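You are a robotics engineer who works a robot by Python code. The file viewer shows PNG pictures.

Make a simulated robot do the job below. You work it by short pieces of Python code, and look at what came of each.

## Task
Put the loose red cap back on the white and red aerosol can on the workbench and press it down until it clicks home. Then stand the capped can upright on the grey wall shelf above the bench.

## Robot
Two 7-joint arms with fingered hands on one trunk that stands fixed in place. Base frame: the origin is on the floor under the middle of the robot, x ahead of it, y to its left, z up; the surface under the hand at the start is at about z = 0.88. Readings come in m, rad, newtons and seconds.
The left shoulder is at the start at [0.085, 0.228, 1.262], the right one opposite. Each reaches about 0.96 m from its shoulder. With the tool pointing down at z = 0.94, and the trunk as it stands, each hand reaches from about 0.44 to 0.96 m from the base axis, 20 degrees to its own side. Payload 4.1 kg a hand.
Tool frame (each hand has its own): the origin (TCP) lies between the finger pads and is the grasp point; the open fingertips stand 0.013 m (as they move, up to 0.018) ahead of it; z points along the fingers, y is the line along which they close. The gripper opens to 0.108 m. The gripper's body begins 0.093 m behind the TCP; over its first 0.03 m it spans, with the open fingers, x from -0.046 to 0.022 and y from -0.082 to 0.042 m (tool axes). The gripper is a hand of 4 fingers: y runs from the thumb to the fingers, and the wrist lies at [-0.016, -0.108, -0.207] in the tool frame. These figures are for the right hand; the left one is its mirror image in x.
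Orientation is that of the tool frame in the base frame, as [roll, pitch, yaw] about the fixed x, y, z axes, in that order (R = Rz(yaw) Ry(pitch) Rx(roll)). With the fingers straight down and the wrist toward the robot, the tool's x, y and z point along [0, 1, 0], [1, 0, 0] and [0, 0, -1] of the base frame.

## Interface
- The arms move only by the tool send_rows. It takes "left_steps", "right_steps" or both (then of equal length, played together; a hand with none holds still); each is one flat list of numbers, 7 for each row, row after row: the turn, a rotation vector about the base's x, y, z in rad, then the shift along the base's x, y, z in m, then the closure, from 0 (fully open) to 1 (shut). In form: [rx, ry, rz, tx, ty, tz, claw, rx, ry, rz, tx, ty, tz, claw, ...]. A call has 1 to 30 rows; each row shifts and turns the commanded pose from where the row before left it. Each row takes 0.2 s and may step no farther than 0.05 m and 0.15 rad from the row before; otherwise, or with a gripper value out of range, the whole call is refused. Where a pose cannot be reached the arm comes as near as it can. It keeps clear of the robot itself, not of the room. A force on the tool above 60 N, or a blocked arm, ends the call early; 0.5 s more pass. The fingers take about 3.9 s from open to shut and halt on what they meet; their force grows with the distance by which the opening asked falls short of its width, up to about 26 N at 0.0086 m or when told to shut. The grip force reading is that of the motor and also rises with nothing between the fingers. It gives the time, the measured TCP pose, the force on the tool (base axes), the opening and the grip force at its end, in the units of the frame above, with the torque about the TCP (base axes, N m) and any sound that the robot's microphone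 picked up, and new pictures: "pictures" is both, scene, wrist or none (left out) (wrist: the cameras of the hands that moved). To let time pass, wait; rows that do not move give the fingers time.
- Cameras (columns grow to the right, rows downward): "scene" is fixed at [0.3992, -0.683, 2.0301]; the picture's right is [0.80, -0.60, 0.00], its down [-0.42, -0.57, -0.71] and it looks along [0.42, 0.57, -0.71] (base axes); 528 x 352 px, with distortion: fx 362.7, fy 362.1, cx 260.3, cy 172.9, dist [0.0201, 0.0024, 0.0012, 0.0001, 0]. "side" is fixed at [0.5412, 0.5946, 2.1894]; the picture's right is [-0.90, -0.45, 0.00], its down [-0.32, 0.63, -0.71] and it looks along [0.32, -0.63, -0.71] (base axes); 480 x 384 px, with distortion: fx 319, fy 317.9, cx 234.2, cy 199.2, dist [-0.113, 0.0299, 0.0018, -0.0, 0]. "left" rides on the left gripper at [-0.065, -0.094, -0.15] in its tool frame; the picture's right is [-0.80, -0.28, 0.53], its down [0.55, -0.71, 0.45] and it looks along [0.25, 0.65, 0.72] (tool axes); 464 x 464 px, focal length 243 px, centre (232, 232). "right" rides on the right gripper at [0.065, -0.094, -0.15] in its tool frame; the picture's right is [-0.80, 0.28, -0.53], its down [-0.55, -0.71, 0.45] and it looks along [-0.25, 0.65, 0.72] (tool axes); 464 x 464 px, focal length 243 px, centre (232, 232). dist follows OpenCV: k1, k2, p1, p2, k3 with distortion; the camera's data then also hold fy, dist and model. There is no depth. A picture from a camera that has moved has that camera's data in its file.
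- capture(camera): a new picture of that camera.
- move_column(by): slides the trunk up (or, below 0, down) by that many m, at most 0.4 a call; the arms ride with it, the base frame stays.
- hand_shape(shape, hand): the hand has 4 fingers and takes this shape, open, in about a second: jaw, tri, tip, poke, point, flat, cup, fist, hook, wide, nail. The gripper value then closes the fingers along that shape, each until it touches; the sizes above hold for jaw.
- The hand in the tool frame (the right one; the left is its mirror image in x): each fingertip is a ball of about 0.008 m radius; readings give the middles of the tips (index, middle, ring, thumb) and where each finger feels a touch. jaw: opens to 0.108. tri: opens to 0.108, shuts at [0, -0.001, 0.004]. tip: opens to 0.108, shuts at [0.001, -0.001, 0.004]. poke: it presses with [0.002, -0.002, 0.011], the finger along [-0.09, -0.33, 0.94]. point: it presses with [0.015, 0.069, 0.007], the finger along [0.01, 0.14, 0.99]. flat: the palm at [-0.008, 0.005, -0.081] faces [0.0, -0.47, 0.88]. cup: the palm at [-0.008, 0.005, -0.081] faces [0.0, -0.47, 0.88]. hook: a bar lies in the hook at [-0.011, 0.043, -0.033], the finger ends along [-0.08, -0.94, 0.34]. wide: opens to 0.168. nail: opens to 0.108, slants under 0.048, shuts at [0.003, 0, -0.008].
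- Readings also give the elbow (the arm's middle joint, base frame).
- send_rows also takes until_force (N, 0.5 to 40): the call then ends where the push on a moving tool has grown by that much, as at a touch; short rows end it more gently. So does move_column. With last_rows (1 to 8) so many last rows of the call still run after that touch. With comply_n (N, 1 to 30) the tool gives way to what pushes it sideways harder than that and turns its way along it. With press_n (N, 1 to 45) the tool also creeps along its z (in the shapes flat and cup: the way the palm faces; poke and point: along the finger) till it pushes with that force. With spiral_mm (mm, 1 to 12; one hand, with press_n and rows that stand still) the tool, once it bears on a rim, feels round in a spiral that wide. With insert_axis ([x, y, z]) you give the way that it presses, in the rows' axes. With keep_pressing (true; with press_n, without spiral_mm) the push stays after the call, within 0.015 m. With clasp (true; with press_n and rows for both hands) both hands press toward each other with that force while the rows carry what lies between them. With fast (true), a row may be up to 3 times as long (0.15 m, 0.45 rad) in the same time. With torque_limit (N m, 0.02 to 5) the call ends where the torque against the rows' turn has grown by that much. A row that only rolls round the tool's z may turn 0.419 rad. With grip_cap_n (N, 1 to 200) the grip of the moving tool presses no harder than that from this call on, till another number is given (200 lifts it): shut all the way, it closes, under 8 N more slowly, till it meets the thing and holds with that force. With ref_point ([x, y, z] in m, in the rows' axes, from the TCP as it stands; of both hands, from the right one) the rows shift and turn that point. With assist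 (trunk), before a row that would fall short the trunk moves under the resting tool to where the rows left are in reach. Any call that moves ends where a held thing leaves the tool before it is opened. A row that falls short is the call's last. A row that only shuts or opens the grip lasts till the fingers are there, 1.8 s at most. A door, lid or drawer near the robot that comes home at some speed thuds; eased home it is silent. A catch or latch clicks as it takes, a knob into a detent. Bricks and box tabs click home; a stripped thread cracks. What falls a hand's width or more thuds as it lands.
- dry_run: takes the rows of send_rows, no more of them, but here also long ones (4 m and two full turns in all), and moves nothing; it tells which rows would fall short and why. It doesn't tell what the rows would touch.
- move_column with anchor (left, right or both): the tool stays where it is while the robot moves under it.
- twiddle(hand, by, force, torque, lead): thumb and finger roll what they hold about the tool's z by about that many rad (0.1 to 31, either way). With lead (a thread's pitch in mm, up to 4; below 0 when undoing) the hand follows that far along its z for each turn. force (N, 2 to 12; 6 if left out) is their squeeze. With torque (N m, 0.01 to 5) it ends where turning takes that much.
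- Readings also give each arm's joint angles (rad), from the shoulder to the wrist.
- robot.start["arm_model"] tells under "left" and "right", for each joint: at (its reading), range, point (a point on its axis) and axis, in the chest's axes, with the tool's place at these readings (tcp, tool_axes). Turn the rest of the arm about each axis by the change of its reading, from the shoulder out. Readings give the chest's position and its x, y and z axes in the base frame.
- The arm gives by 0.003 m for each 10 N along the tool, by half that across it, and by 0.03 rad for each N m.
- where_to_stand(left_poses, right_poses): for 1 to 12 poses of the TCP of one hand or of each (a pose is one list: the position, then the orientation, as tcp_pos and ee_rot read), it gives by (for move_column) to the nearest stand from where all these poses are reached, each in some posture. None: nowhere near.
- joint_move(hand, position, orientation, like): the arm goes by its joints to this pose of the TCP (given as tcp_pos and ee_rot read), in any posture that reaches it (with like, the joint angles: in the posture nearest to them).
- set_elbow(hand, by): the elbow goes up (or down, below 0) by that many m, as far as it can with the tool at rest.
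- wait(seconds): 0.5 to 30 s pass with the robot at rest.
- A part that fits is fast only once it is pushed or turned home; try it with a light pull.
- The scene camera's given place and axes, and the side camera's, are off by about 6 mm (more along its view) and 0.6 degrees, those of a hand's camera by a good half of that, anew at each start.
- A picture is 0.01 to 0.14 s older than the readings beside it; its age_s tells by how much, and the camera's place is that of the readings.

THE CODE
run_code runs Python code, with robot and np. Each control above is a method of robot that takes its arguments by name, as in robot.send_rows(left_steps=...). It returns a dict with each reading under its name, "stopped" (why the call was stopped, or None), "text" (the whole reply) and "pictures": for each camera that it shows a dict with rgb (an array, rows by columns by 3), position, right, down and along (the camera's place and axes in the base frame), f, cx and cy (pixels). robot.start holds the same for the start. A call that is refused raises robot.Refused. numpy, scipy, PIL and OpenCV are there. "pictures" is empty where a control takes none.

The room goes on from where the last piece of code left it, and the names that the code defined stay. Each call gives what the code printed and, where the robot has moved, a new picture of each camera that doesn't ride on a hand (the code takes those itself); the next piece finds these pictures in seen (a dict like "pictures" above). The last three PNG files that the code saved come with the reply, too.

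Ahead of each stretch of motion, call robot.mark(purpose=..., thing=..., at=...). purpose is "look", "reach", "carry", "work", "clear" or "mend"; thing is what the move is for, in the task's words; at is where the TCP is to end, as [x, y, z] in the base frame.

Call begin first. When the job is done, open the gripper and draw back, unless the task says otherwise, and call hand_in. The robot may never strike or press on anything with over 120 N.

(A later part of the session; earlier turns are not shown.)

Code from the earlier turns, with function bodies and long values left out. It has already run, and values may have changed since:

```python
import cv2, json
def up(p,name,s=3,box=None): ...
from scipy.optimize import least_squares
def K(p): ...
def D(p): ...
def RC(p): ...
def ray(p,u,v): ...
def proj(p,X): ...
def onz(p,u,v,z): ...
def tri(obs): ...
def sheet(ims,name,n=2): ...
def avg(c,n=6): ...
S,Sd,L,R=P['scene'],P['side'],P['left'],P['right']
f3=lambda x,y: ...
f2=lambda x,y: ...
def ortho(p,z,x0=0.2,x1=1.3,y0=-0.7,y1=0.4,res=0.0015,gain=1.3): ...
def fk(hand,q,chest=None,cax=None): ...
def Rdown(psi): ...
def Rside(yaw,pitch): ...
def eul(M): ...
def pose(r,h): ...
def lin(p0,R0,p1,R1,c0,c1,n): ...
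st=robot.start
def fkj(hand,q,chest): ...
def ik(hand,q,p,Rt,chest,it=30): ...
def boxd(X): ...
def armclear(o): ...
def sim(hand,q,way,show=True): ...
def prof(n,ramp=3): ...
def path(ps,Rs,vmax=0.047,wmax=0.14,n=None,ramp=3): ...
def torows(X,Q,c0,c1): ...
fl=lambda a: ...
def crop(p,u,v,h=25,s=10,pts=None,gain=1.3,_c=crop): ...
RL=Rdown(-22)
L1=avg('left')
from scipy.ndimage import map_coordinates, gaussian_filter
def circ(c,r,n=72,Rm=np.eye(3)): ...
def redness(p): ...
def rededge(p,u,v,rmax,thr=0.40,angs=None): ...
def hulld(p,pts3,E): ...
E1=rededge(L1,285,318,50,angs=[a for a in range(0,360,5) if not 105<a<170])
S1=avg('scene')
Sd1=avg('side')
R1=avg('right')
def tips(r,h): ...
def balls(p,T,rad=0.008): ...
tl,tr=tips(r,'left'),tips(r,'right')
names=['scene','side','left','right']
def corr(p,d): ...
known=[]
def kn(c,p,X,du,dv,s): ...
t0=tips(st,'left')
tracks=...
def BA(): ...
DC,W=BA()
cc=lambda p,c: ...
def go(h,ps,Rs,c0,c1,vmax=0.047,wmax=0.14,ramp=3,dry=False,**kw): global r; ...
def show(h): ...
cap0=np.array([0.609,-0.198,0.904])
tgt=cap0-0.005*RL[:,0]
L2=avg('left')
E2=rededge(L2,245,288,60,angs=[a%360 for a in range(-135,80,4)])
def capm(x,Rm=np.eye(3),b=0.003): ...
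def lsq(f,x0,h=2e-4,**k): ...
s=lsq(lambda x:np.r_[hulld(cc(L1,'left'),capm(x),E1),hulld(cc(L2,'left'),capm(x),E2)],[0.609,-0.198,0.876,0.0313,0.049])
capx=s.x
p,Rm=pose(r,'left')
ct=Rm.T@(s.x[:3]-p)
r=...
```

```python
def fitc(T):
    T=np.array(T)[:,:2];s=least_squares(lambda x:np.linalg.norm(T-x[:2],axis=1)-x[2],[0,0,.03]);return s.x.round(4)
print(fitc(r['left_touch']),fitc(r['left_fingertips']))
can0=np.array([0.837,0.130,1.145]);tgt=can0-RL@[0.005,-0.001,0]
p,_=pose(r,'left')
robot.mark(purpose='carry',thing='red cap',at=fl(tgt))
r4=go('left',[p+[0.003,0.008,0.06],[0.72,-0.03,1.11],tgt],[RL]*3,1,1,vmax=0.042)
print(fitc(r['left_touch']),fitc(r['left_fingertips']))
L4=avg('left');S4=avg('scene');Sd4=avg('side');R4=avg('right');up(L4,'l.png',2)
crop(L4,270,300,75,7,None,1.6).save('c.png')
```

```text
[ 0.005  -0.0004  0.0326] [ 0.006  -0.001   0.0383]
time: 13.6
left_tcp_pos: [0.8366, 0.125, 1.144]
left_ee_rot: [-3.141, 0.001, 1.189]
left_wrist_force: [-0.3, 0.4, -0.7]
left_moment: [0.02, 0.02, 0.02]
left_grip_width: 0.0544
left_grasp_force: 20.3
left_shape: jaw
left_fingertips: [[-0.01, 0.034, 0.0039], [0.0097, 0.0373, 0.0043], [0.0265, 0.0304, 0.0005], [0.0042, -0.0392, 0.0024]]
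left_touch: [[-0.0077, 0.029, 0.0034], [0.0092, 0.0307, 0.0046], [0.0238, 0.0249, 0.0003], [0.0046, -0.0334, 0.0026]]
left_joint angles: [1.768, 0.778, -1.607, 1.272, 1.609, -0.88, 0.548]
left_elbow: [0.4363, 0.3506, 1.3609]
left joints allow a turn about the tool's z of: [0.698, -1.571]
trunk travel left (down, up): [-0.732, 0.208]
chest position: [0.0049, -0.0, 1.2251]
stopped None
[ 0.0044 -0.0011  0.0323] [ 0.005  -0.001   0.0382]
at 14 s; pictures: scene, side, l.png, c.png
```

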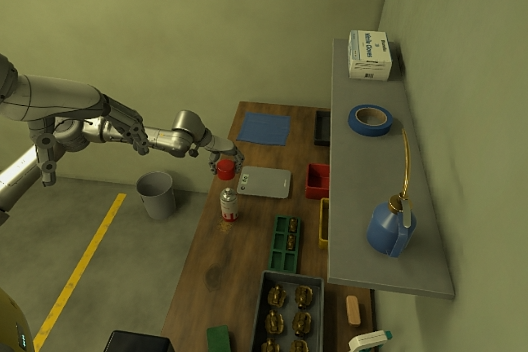

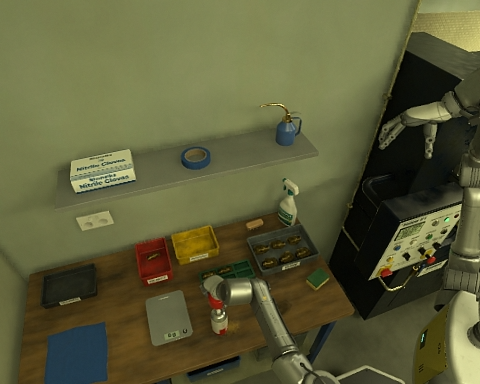

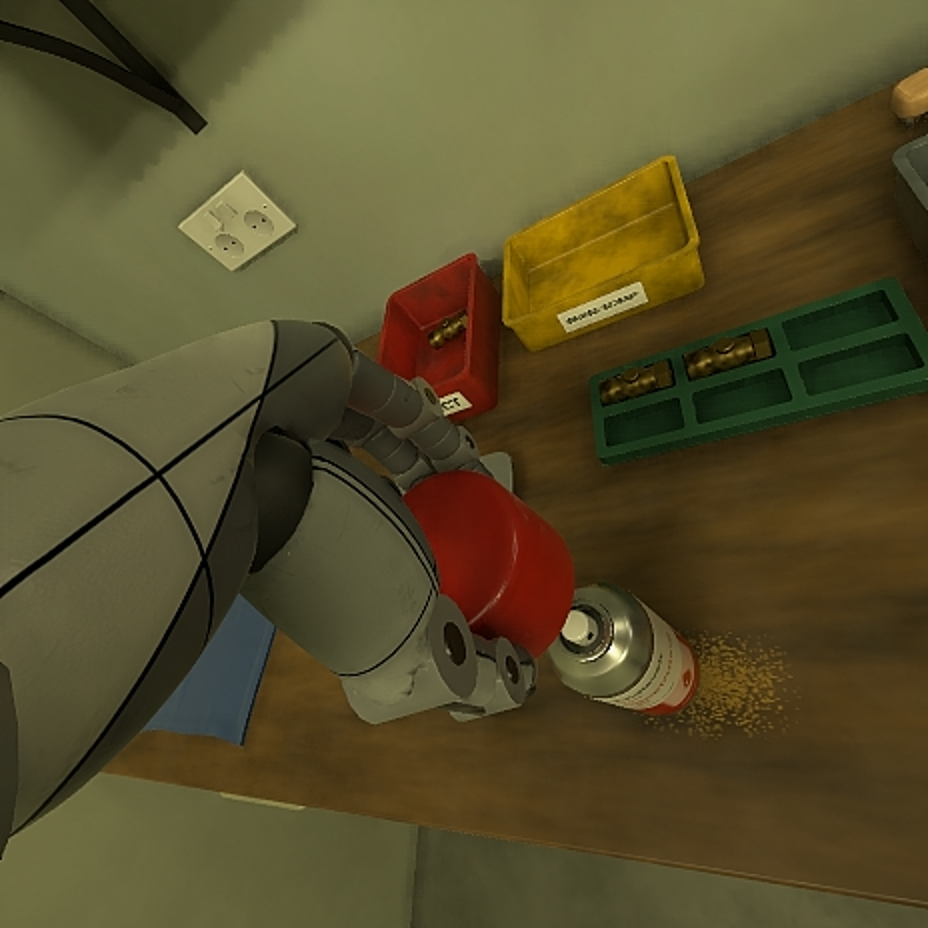

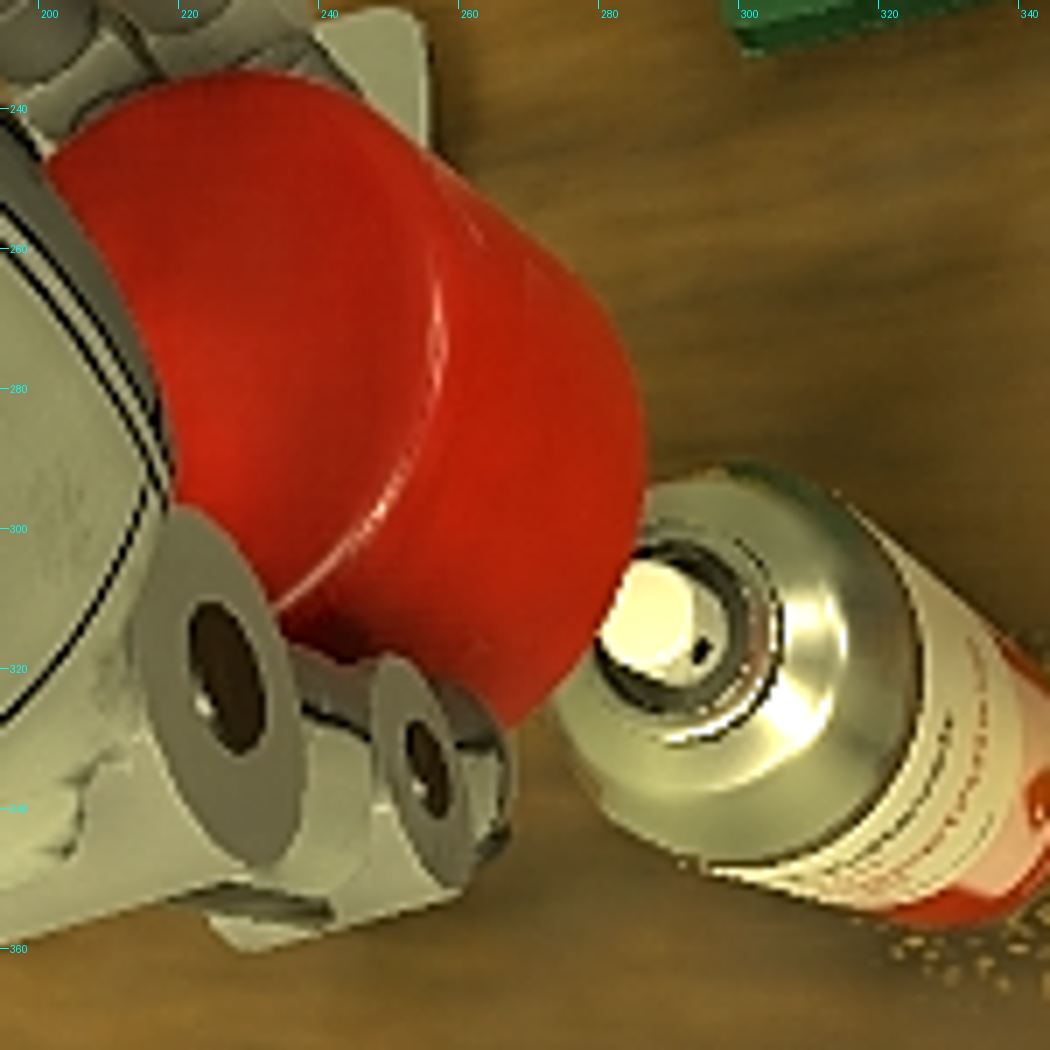

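```python
p4,Rm4=pose(r4,'left')
capT=np.array([0.005,-0.0008,0.027])
capW=p4+Rm4@capT;print(capW)
def canm(c,zb=0.876,h=0.122,rr=0.0325,top=0.167):
    return np.vstack([circ([c[0],c[1],zb],rr,48),circ([c[0],c[1],zb+h],rr,48),circ([c[0],c[1],zb+top],0.007,16)])
M=np.vstack([circ(capW,0.0325,48),circ(capW+[0,0,0.05],0.0325,48),canm([0.837,0.13])])
S4=avg('scene',12);Sd4=avg('side',12);R4=avg('right',12)
u,v=proj(R4,[0.837,0.13,1.04])[0]
sheet([crop(cc(L4,'left'),285,300,70,5,M,1.6),crop(cc(S4,'scene'),228,190,35,10,M),crop(cc(Sd4,'side'),218,310,35,10,M),crop(cc(R4,'right'),u,v,35,10,M)],'c.png')
sheet([crop(L4,312,325,44,8,None,1.6),crop(S4,228,190,35,10),crop(Sd4,218,310,35,10),crop(R4,u,v,35,10)],'d.png')
```

```text
[0.83769563 0.12991896 1.11699549]
at 14 s; pictures: c.png, d.png
```

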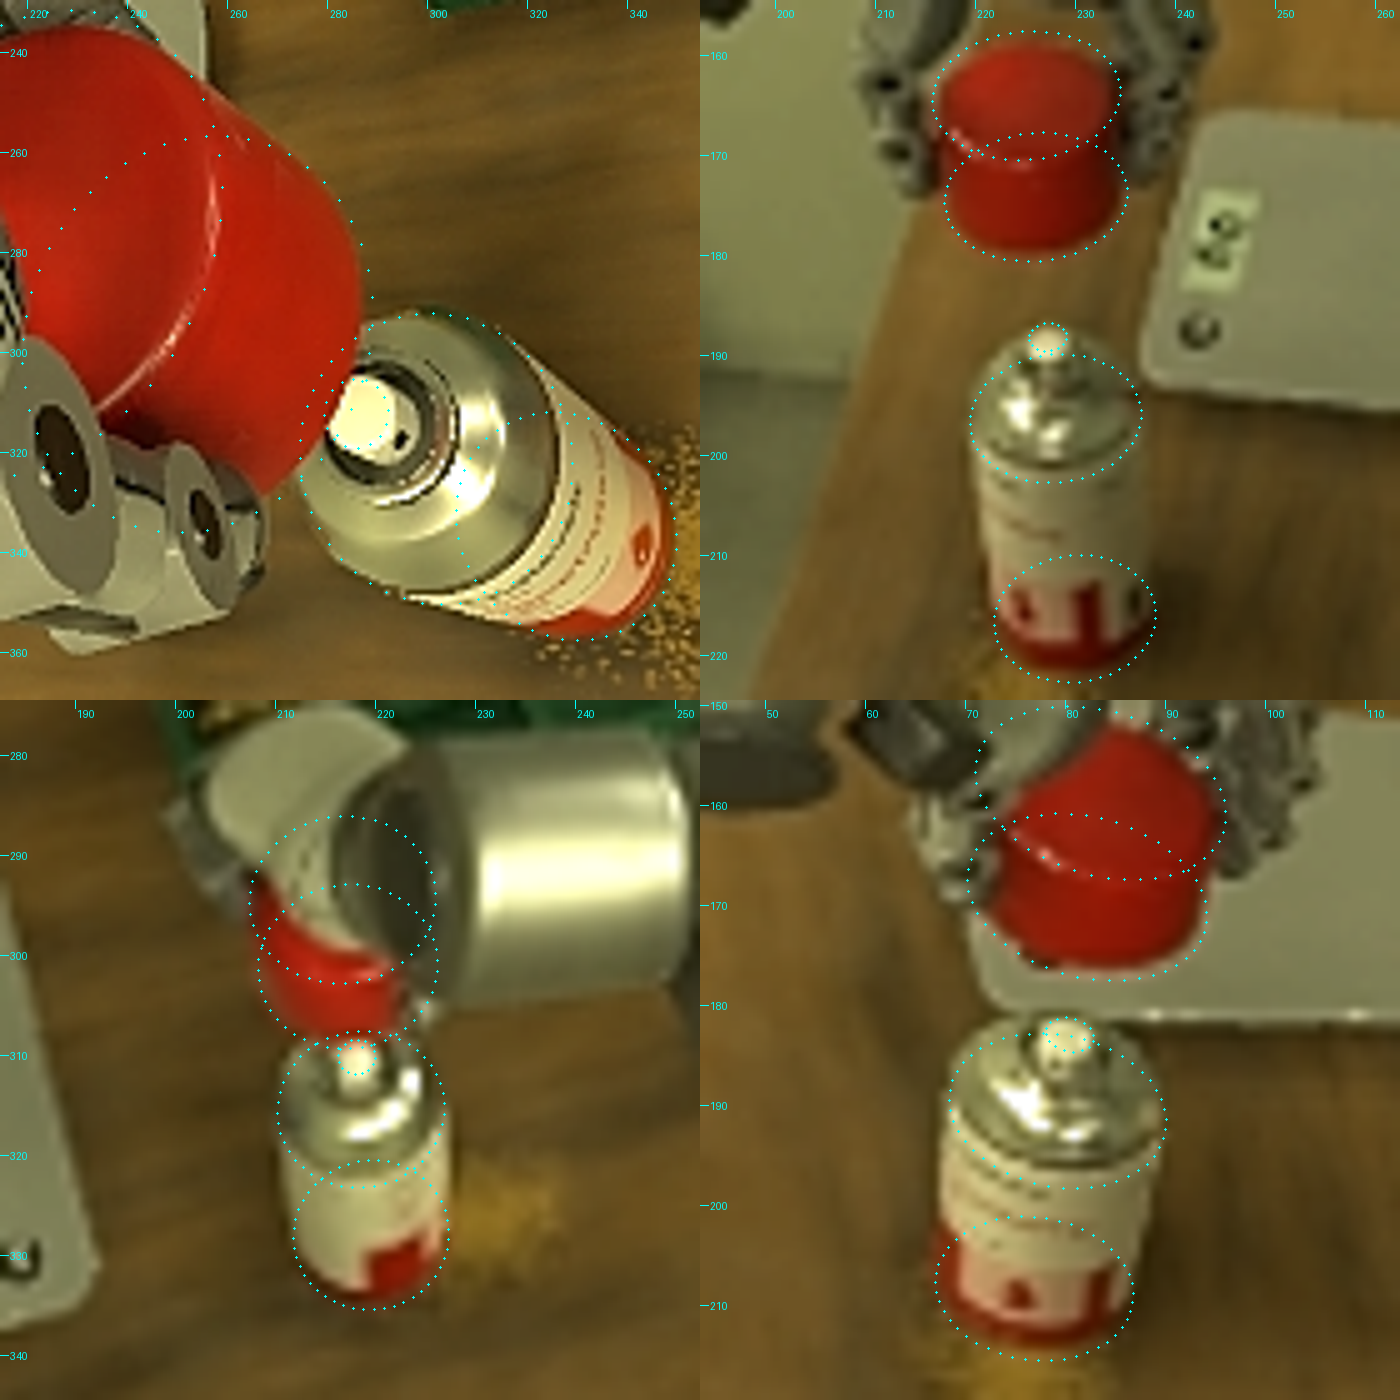

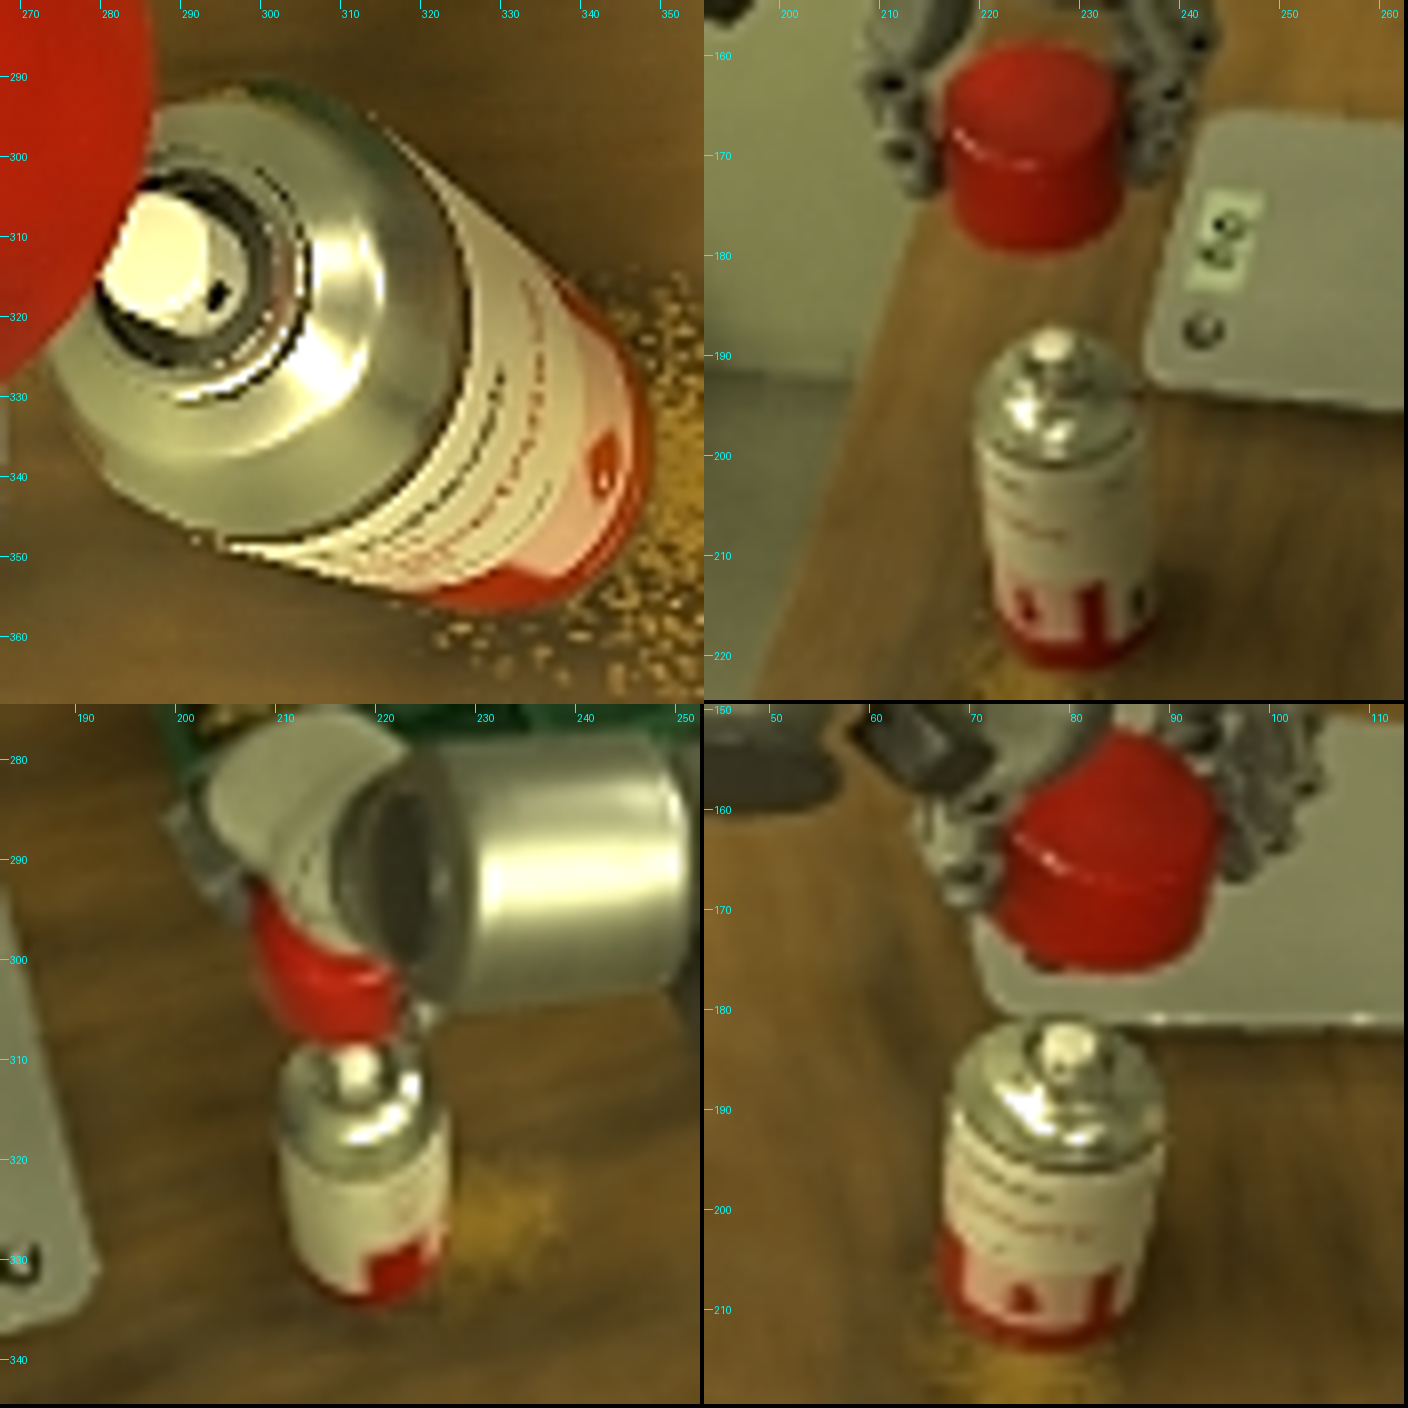

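```python
def cv_(pts,u0,v0,s,ox=0,oy=0): a=np.array(pts,float);return (a-[ox,oy])/s-0.5+[u0,v0]
cams=[cc(L4,'left'),cc(S4,'scene'),cc(Sd4,'side'),cc(R4,'right')]
rim=[cv_([(420,165),(450,210),(467,260),(472,310),(467,370),(448,425),(415,475),(370,515),(320,538),(270,545)],268,281,8),
cv_([(1053,467),(1000,455),(1110,452)],193,155,10,704),cv_([(358,1177),(310,1163),(410,1158)],183,275,10,0,704),cv_([(960,1110),(1000,1148),(1050,1166),(1090,1168),(1135,1155)],44,150,10,704,704)]
sil=[cv_([(610,325),(640,370),(653,430),(645,490),(620,545),(580,590),(540,608),(495,614),(450,610),(400,135),(480,205),(560,278),(260,560),(340,582),(400,597)],268,281,8),
cv_([(980,480),(988,570),(1020,658),(1075,671),(1130,655)],193,155,10,704),cv_([(282,1170),(290,1230),(330,1288),(370,1302),(415,1288),(448,1200),(450,1150)],183,275,10,0,704),cv_([(943,1150),(940,1230),(970,1322),(1045,1350),(1110,1330),(1148,1220),(1158,1170)],44,150,10,704,704)]
noz=[cv_([(153,255)],268,281,8),cv_([(1052,342)],193,155,10,704),cv_([(358,1057)],183,275,10,0,704),cv_([(1068,1040)],44,150,10,704,704)]
def rededge2(p,u,v,rmin,rmax,angs):
    a=p['rgb'].astype(float);m=a[...,0]-1.6*a[...,1];out=[]
    for an in angs:
        t=np.arange(rmin,rmax,0.1);x=u+t*np.cos(np.radians(an));y=v+t*np.sin(np.radians(an))
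        s=map_coordinates(redness(p),[y,x],order=1);k=np.where(s<0.38)[0]
        if not len(k):continue
        g=gaussian_filter(map_coordinates(m,[y,x],order=3),4,order=1);lo=max(0,k[0]-15);j=lo+np.argmin(g[lo:k[0]+15]);out.append([x[j],y[j]])
    return np.array(out)
capE=[rededge2(L4,250,285,25,70,range(-138,65,4)),rededge2(S4,225.5,169,7.5,16,list(range(35,150,10))+list(range(215,325,10))),rededge2(Sd4,216,301,4,14,range(110,215,10)),rededge2(R4,84,165,8,17,list(range(20,140,10))+list(range(275,325,10)))]
def cird(p,c,rr,E):
    return hulld(p,circ(c,rr,120),E)
def f(x):
    o=[];can=x[:6];cap=x[6:11];off=x[11:].reshape(4,2)
    for i,p in enumerate(cams):
        w=1 if i==0 else 1.5
        o+=list(w*cird(p,[can[0],can[1],can[3]],can[4],rim[i]+off[i]))
        o+=list(w*hulld(p,np.vstack([circ([can[0],can[1],can[3]],can[4]),circ(can[:3],can[4])]),sil[i]+off[i]))
        o+=list(w*(proj(p,[can[0],can[1],can[5]])[0]-noz[i][0]-off[i]))
        o+=list(w*.6*hulld(p,capm(cap),capE[i]+off[i]))
    return np.r_[o,off.ravel()*0.4]
s=lsq(f,np.r_[0.837,0.13,0.88,1.005,0.032,1.043,0.8377,0.13,1.121,0.031,0.047,np.zeros(8)],np.r_[[2e-4]*11,[.1]*8])
print(s.x[:6].round(4),s.x[6:11].round(4),s.x[11:].round(2),np.std(s.fun));fit4=s.x
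C=np.linalg.inv(s.jac.T@s.jac)*0.3**2;print('sd rel',[np.sqrt(C[i,i]+C[i+6,i+6]-2*C[i,i+6]) for i in (0,1)]);print(Rm4.T@(s.x[6:9]-p4))
```

```text
[0.8371 0.1295 0.8878 1.0123 0.0327 1.0427] [0.8367 0.1294 1.1222 0.0315 0.0454] [-0.32 -0.36  0.06 -0.6  -0.02  0.05  0.62  0.12] 0.26402432729735054
sd rel [np.float64(0.0003850791149404492), np.float64(0.00029514628373893023)]
[ 0.00412789 -0.00149483  0.02177199]
at 14 s; pictures: none, as the robot has not moved
```

```python
tgt=np.array([p4[0]+0.0004,p4[1]+0.0001,1.055])
robot.mark(purpose='carry',thing='red cap',at=fl(tgt))
r5=go('left',[tgt],[RL],1,1,vmax=0.02,ramp=2)
L5=avg('left');S5=avg('scene',10);Sd5=avg('side',10);R5=avg('right',10)
p5,Rm5=pose(r5,'left');capT=Rm4.T@(fit4[6:9]-p4);capW=p5+Rm5@capT;print(capW)
M=np.vstack([circ(capW,0.0315,48),circ(fit4[:3],0.0327,48),circ([*fit4[:2],fit4[3]],0.0327,48)])
sheet([crop(cc(L5,'left'),280,300,70,5,M,1.6),crop(cc(S5,'scene'),228,195,35,10,M),crop(cc(Sd5,'side'),218,315,35,10,M),crop(cc(R5,'right'),79,190,35,10,M)],'c.png')
```

```text
time: 15.5
left_tcp_pos: [0.8355, 0.1247, 1.0563]
left_ee_rot: [-3.139, 0.001, 1.189]
left_wrist_force: [0.3, 0.7, -0.1]
left_moment: [-0.04, 0.02, 0.0]
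left_grip_width: 0.0547
left_grasp_force: 20.2
left_shape: jaw
left_fingertips: [[-0.0083, 0.0345, 0.0048], [0.0094, 0.0364, 0.0041], [0.0265, 0.0304, 0.0005], [0.0042, -0.0392, 0.0024]]
left_touch: [[-0.007, 0.0291, 0.0043], [0.0087, 0.0309, 0.0042], [0.0237, 0.0247, 0.0003], [0.0045, -0.0341, 0.0026]]
left_joint angles: [1.663, 0.761, -1.672, 1.319, 1.48, -0.75, 0.653]
left_elbow: [0.449, 0.359, 1.3175]
left joints allow a turn about the tool's z of: [0.873, -1.571]
trunk travel left (down, up): [-0.732, 0.208]
chest position: [0.005, -0.0001, 1.2253]
stopped None
[0.83559032 0.12908845 1.03452784]
at 15 s; pictures: scene, side, c.png
```

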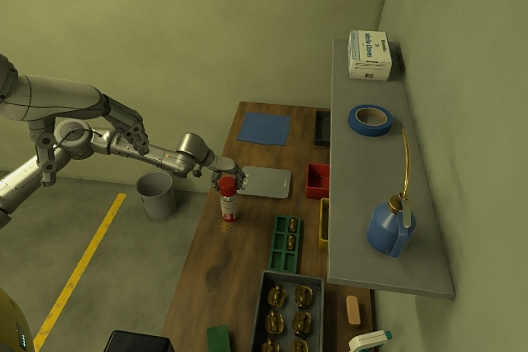

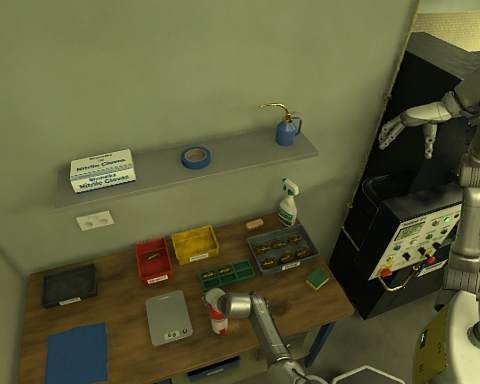

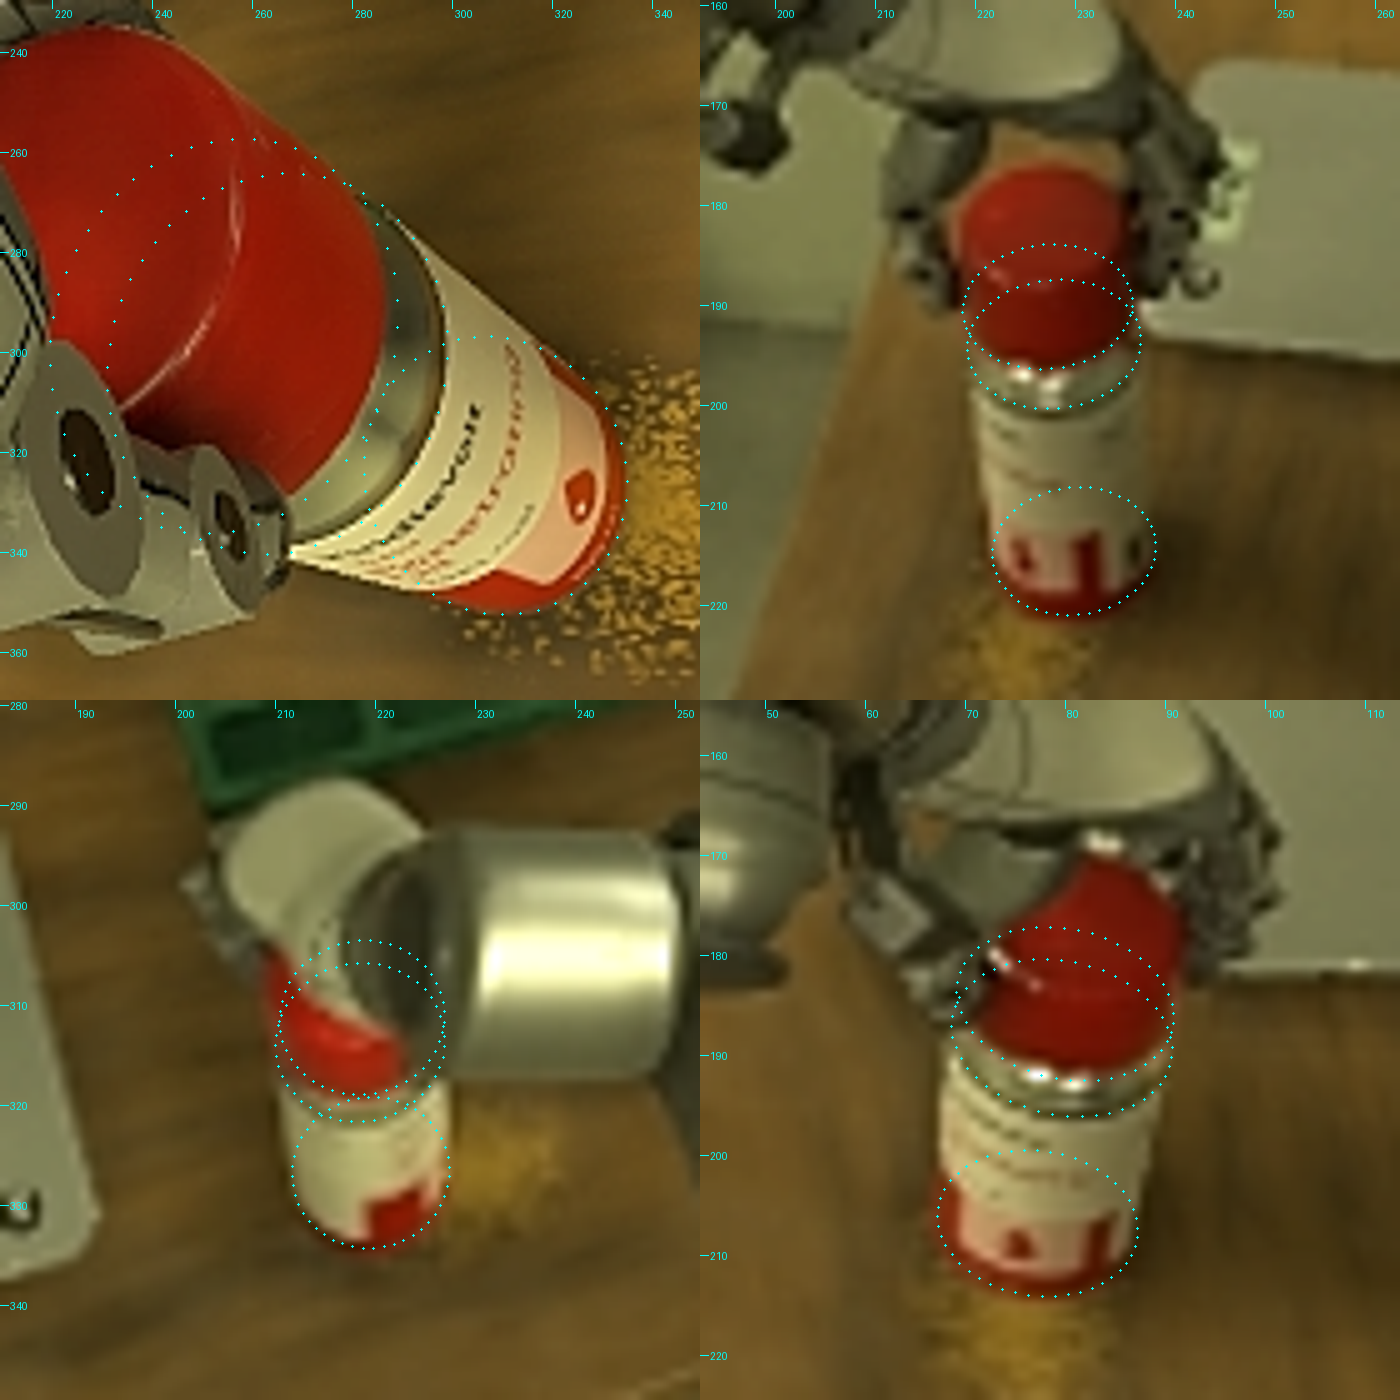

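```python
rc=robot.capture(camera='left');print(rc['text'])
a=cc(L4,'left');b=cc(L5,'left')
capC=RC(a)@(fit4[6:9]-a['position']);capW=b['position']+RC(b).T@capC;print(capW,fit4[:2]-capW[:2])
print(L4['position']-p4,L5['position']-p5)
```

```text
taken
[0.83757521 0.12912896 1.03570042] [-0.0005089   0.00034576]
[-0.1125 -0.025   0.1484] [-0.1103 -0.0252  0.1497]
at 15 s; pictures: none, as the robot has not moved
```

```python
robot.mark(purpose='work',thing='red cap',at=[0.837,0.125,1.033])
r=robot.send_rows(left_steps=[0,0,0,0,0.00005,-0.004,1.0]*7,until_force=5);show('left');r6=r
L6=avg('left');S6=avg('scene',10)
sheet([crop(cc(L6,'left'),280,300,70,5,None,1.6),crop(cc(S6,'scene'),228,195,35,10)],'c.png')
```

```text
time: 17.5
left_tcp_pos: [0.8353, 0.1247, 1.0323]
left_ee_rot: [-3.141, 0.003, 1.189]
left_wrist_force: [1.1, 0.2, 1.9]
left_moment: [-0.01, -0.07, 0.0]
left_grip_width: 0.0541
left_grasp_force: 20.2
left_shape: jaw
left_fingertips: [[-0.0089, 0.035, 0.0041], [0.0094, 0.0364, 0.0041], [0.0265, 0.0304, 0.0005], [0.0042, -0.0392, 0.0024]]
left_touch: [[-0.0077, 0.0289, 0.0044], [0.0095, 0.0316, 0.0037], [0.0236, 0.0261, 0.0], [0.0044, -0.0344, 0.0032]]
left_joint angles: [1.63, 0.75, -1.674, 1.319, 1.436, -0.726, 0.677]
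left_elbow: [0.4504, 0.3592, 1.304]
left joints allow a turn about the tool's z of: [0.873, -1.571]
trunk travel left (down, up): [-0.732, 0.208]
chest position: [0.005, -0.0, 1.2252]
stopped in row 7 (left hand): the force on the tool changed by as much as was asked; the commanded pose now lies on the row's line, as far along as the tool got
stopped stopped in row 7 (left hand): the force on the tool changed by as much as was asked; the commanded pose now lies on the row's line, as far along as the tool got
at 18 s; pictures: scene, side, c.png
```

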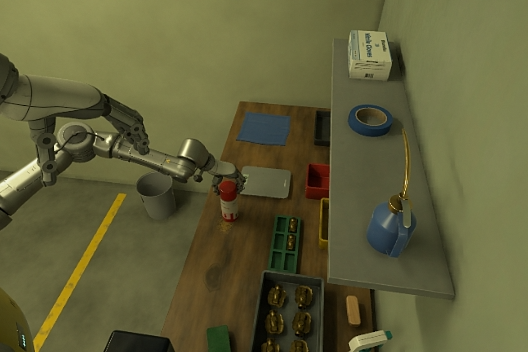

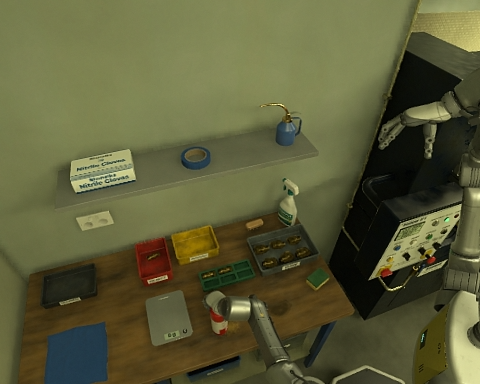

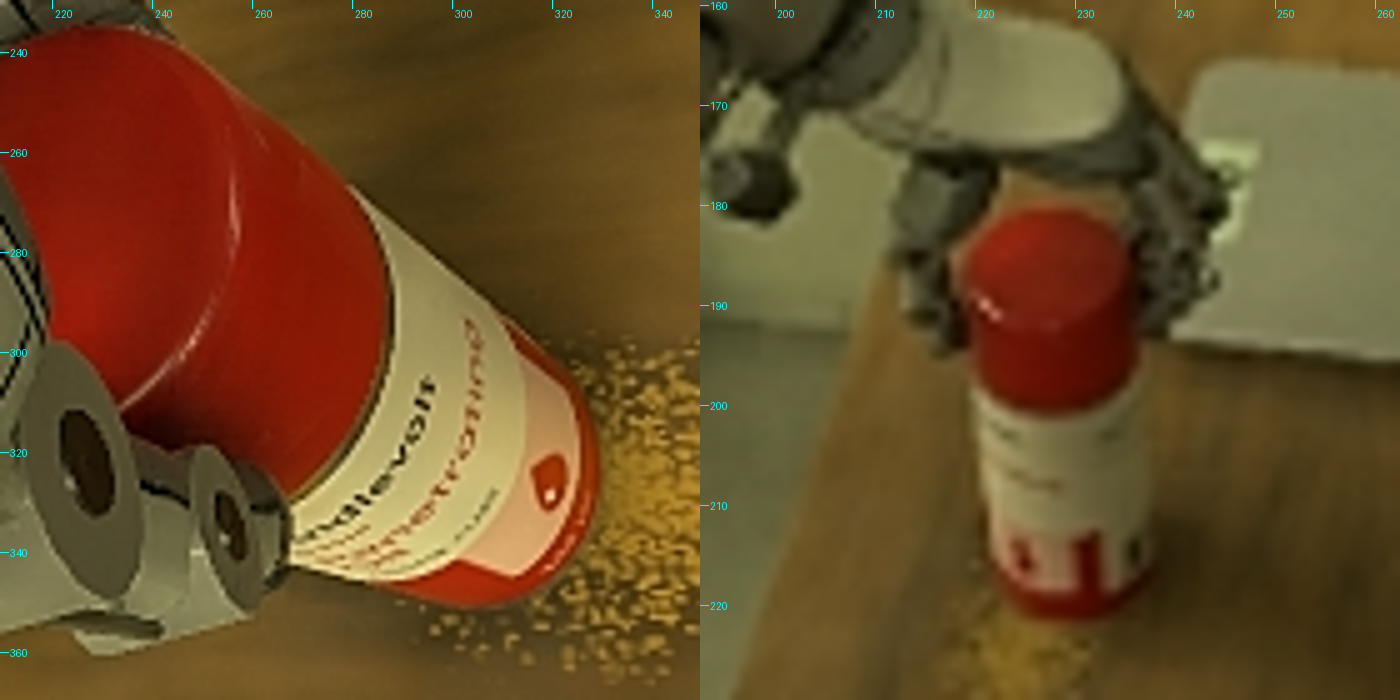

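```python
robot.mark(purpose='work',thing='red cap',at=[0.836,0.125,1.028])
r=robot.send_rows(left_steps=[0,0,0,0,0,0,1.0]*8,press_n=30,grip_cap_n=25);show('left');r7=r
L7=avg('left');S7=avg('scene',10)
sheet([crop(cc(L7,'left'),280,300,70,5,None,1.6),crop(cc(S7,'scene'),228,195,35,10)],'c.png')
```

```text
time: 19.7
left_tcp_pos: [0.8357, 0.1236, 1.0299]
left_ee_rot: [3.133, -0.003, 1.191]
left_wrist_force: [0.8, 0.8, 29.7]
left_mean force: [-0.31, 0.66, 22.95]
left_moment: [0.15, -0.04, 0.01]
left_grip_width: 0.0547
left_grasp_force: 25.3
left_shape: jaw
left_fingertips: [[-0.008, 0.0331, 0.0045], [0.0094, 0.0364, 0.0041], [0.0278, 0.029, -0.0003], [0.0042, -0.0392, 0.0024]]
left_touch: [[-0.007, 0.0285, 0.0044], [0.0086, 0.0313, 0.0041], [0.0243, 0.0246, -0.0001], [0.0057, -0.0342, 0.0029]]
left_joint angles: [1.613, 0.738, -1.67, 1.302, 1.417, -0.714, 0.677]
left_elbow: [0.4509, 0.3562, 1.2983]
left joints allow a turn about the tool's z of: [0.873, -1.571]
trunk travel left (down, up): [-0.732, 0.208]
chest position: [-0.0001, -0.0017, 1.2256]
heard: snap
stopped None
at 20 s; pictures: scene, side, c.png
```

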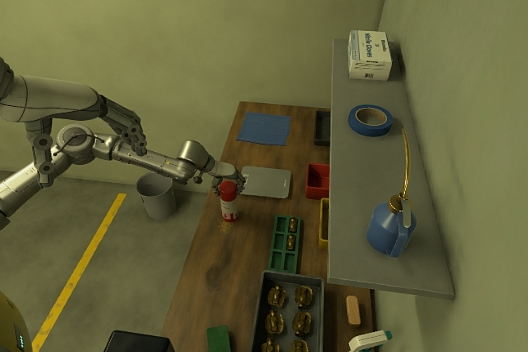

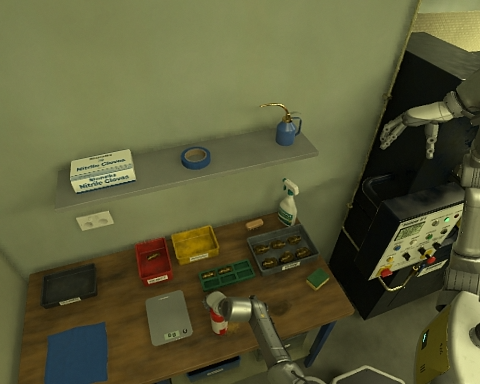

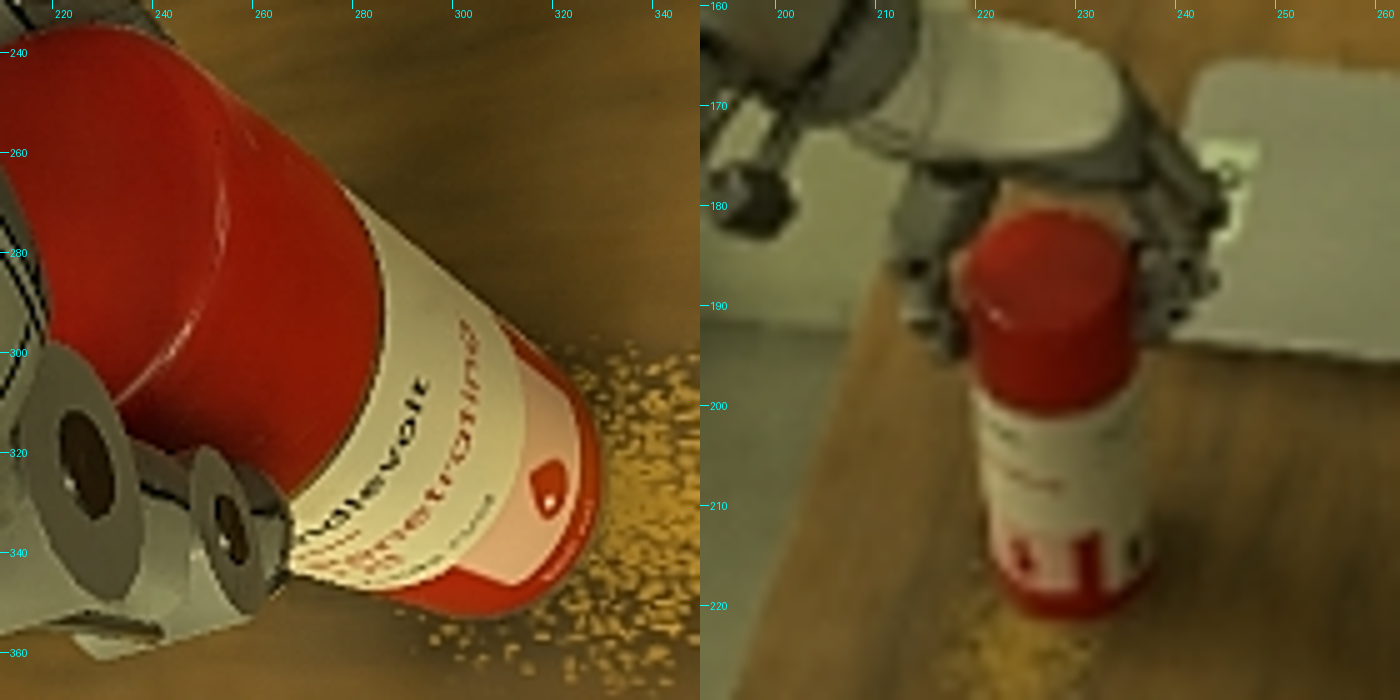

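```python
robot.mark(purpose='work',thing='red cap',at=[0.836,0.124,1.038])
r=robot.send_rows(left_steps=[0,0,0,0,0,0.003,1.0]*3+[0,0,0,0,0,0,1.0]*3);show('left');r8=r
L8=avg('left');S8=avg('scene',10)
sheet([crop(cc(L8,'left'),280,300,70,5,None,1.6),crop(cc(S8,'scene'),228,195,35,10)],'c.png')
```

```text
time: 21.4
left_tcp_pos: [0.8367, 0.1237, 1.0312]
left_ee_rot: [3.132, -0.001, 1.191]
left_wrist_force: [1.1, -0.9, 15.2]
left_mean force: [0.24, -0.19, 14.88]
left_moment: [0.02, 0.0, 0.03]
left_grip_width: 0.0537
left_grasp_force: 24.8
left_shape: jaw
left_fingertips: [[-0.008, 0.0331, 0.0045], [0.0094, 0.0364, 0.0041], [0.0278, 0.029, -0.0003], [0.0043, -0.0403, 0.0029]]
left_touch: [[-0.007, 0.028, 0.0038], [0.0095, 0.0306, 0.0043], [0.0251, 0.0253, 0.0003], [0.0056, -0.0341, 0.0033]]
left_joint angles: [1.613, 0.747, -1.66, 1.314, 1.415, -0.723, 0.681]
left_elbow: [0.4484, 0.359, 1.2992]
left joints allow a turn about the tool's z of: [0.873, -1.571]
trunk travel left (down, up): [-0.732, 0.208]
chest position: [0.0026, -0.0002, 1.2244]
stopped None
at 21 s; pictures: scene, side, c.png
```

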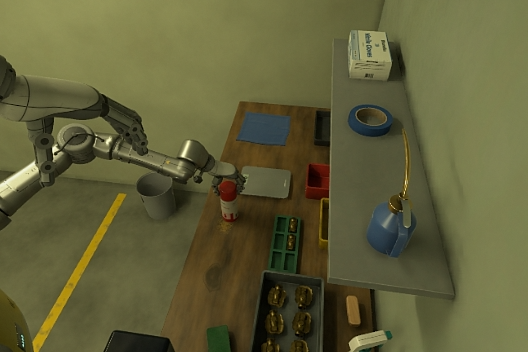

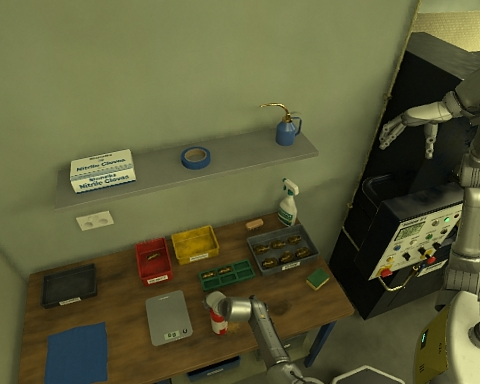

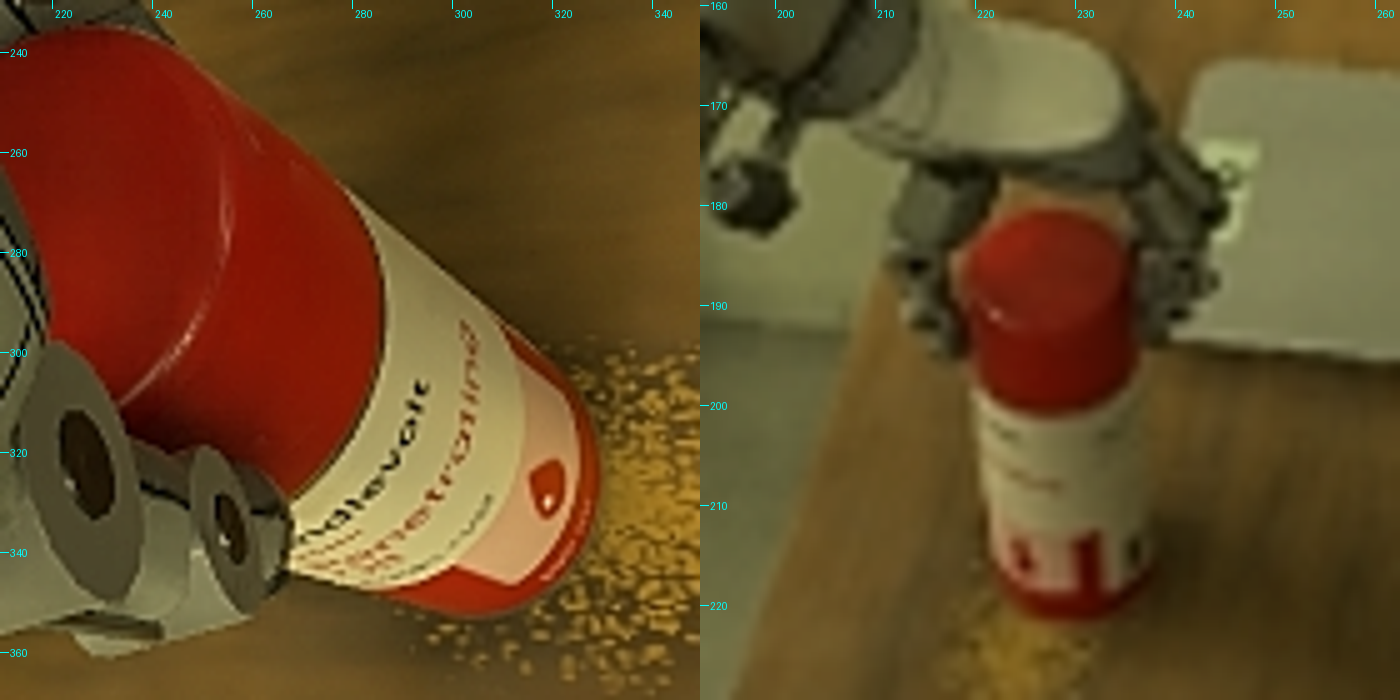

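```python
r=robot.send_rows(left_steps=[0,0,0,0,0,0.005,1.0]*3+[0,0,0,0,0,0,1.0]*3);show('left');r9=r
L9=avg('left');S9=avg('scene',10)
sheet([crop(cc(L9,'left'),280,300,70,5,None,1.6),crop(cc(S9,'scene'),228,195,35,10)],'c.png')
```

```text
time: 23.1
left_tcp_pos: [0.837, 0.1237, 1.0346]
left_ee_rot: [3.14, 0.003, 1.19]
left_wrist_force: [0.1, -0.2, -3.2]
left_mean force: [-0.03, 0.27, -2.81]
left_moment: [-0.03, 0.01, -0.01]
left_grip_width: 0.0527
left_grasp_force: 25.2
left_shape: jaw
left_fingertips: [[-0.0095, 0.0326, 0.0039], [0.0094, 0.0364, 0.0041], [0.0278, 0.029, -0.0003], [0.004, -0.039, 0.0033]]
left_touch: [[-0.0085, 0.0291, 0.0043], [0.009, 0.0314, 0.0036], [0.0249, 0.0248, 0.0004], [0.0051, -0.0343, 0.0024]]
left_joint angles: [1.62, 0.754, -1.651, 1.321, 1.428, -0.738, 0.674]
left_elbow: [0.4497, 0.3568, 1.3049]
left joints allow a turn about the tool's z of: [0.873, -1.571]
trunk travel left (down, up): [-0.732, 0.208]
chest position: [0.0054, 0.0003, 1.2249]
stopped None
at 23 s; pictures: scene, side, c.png
```

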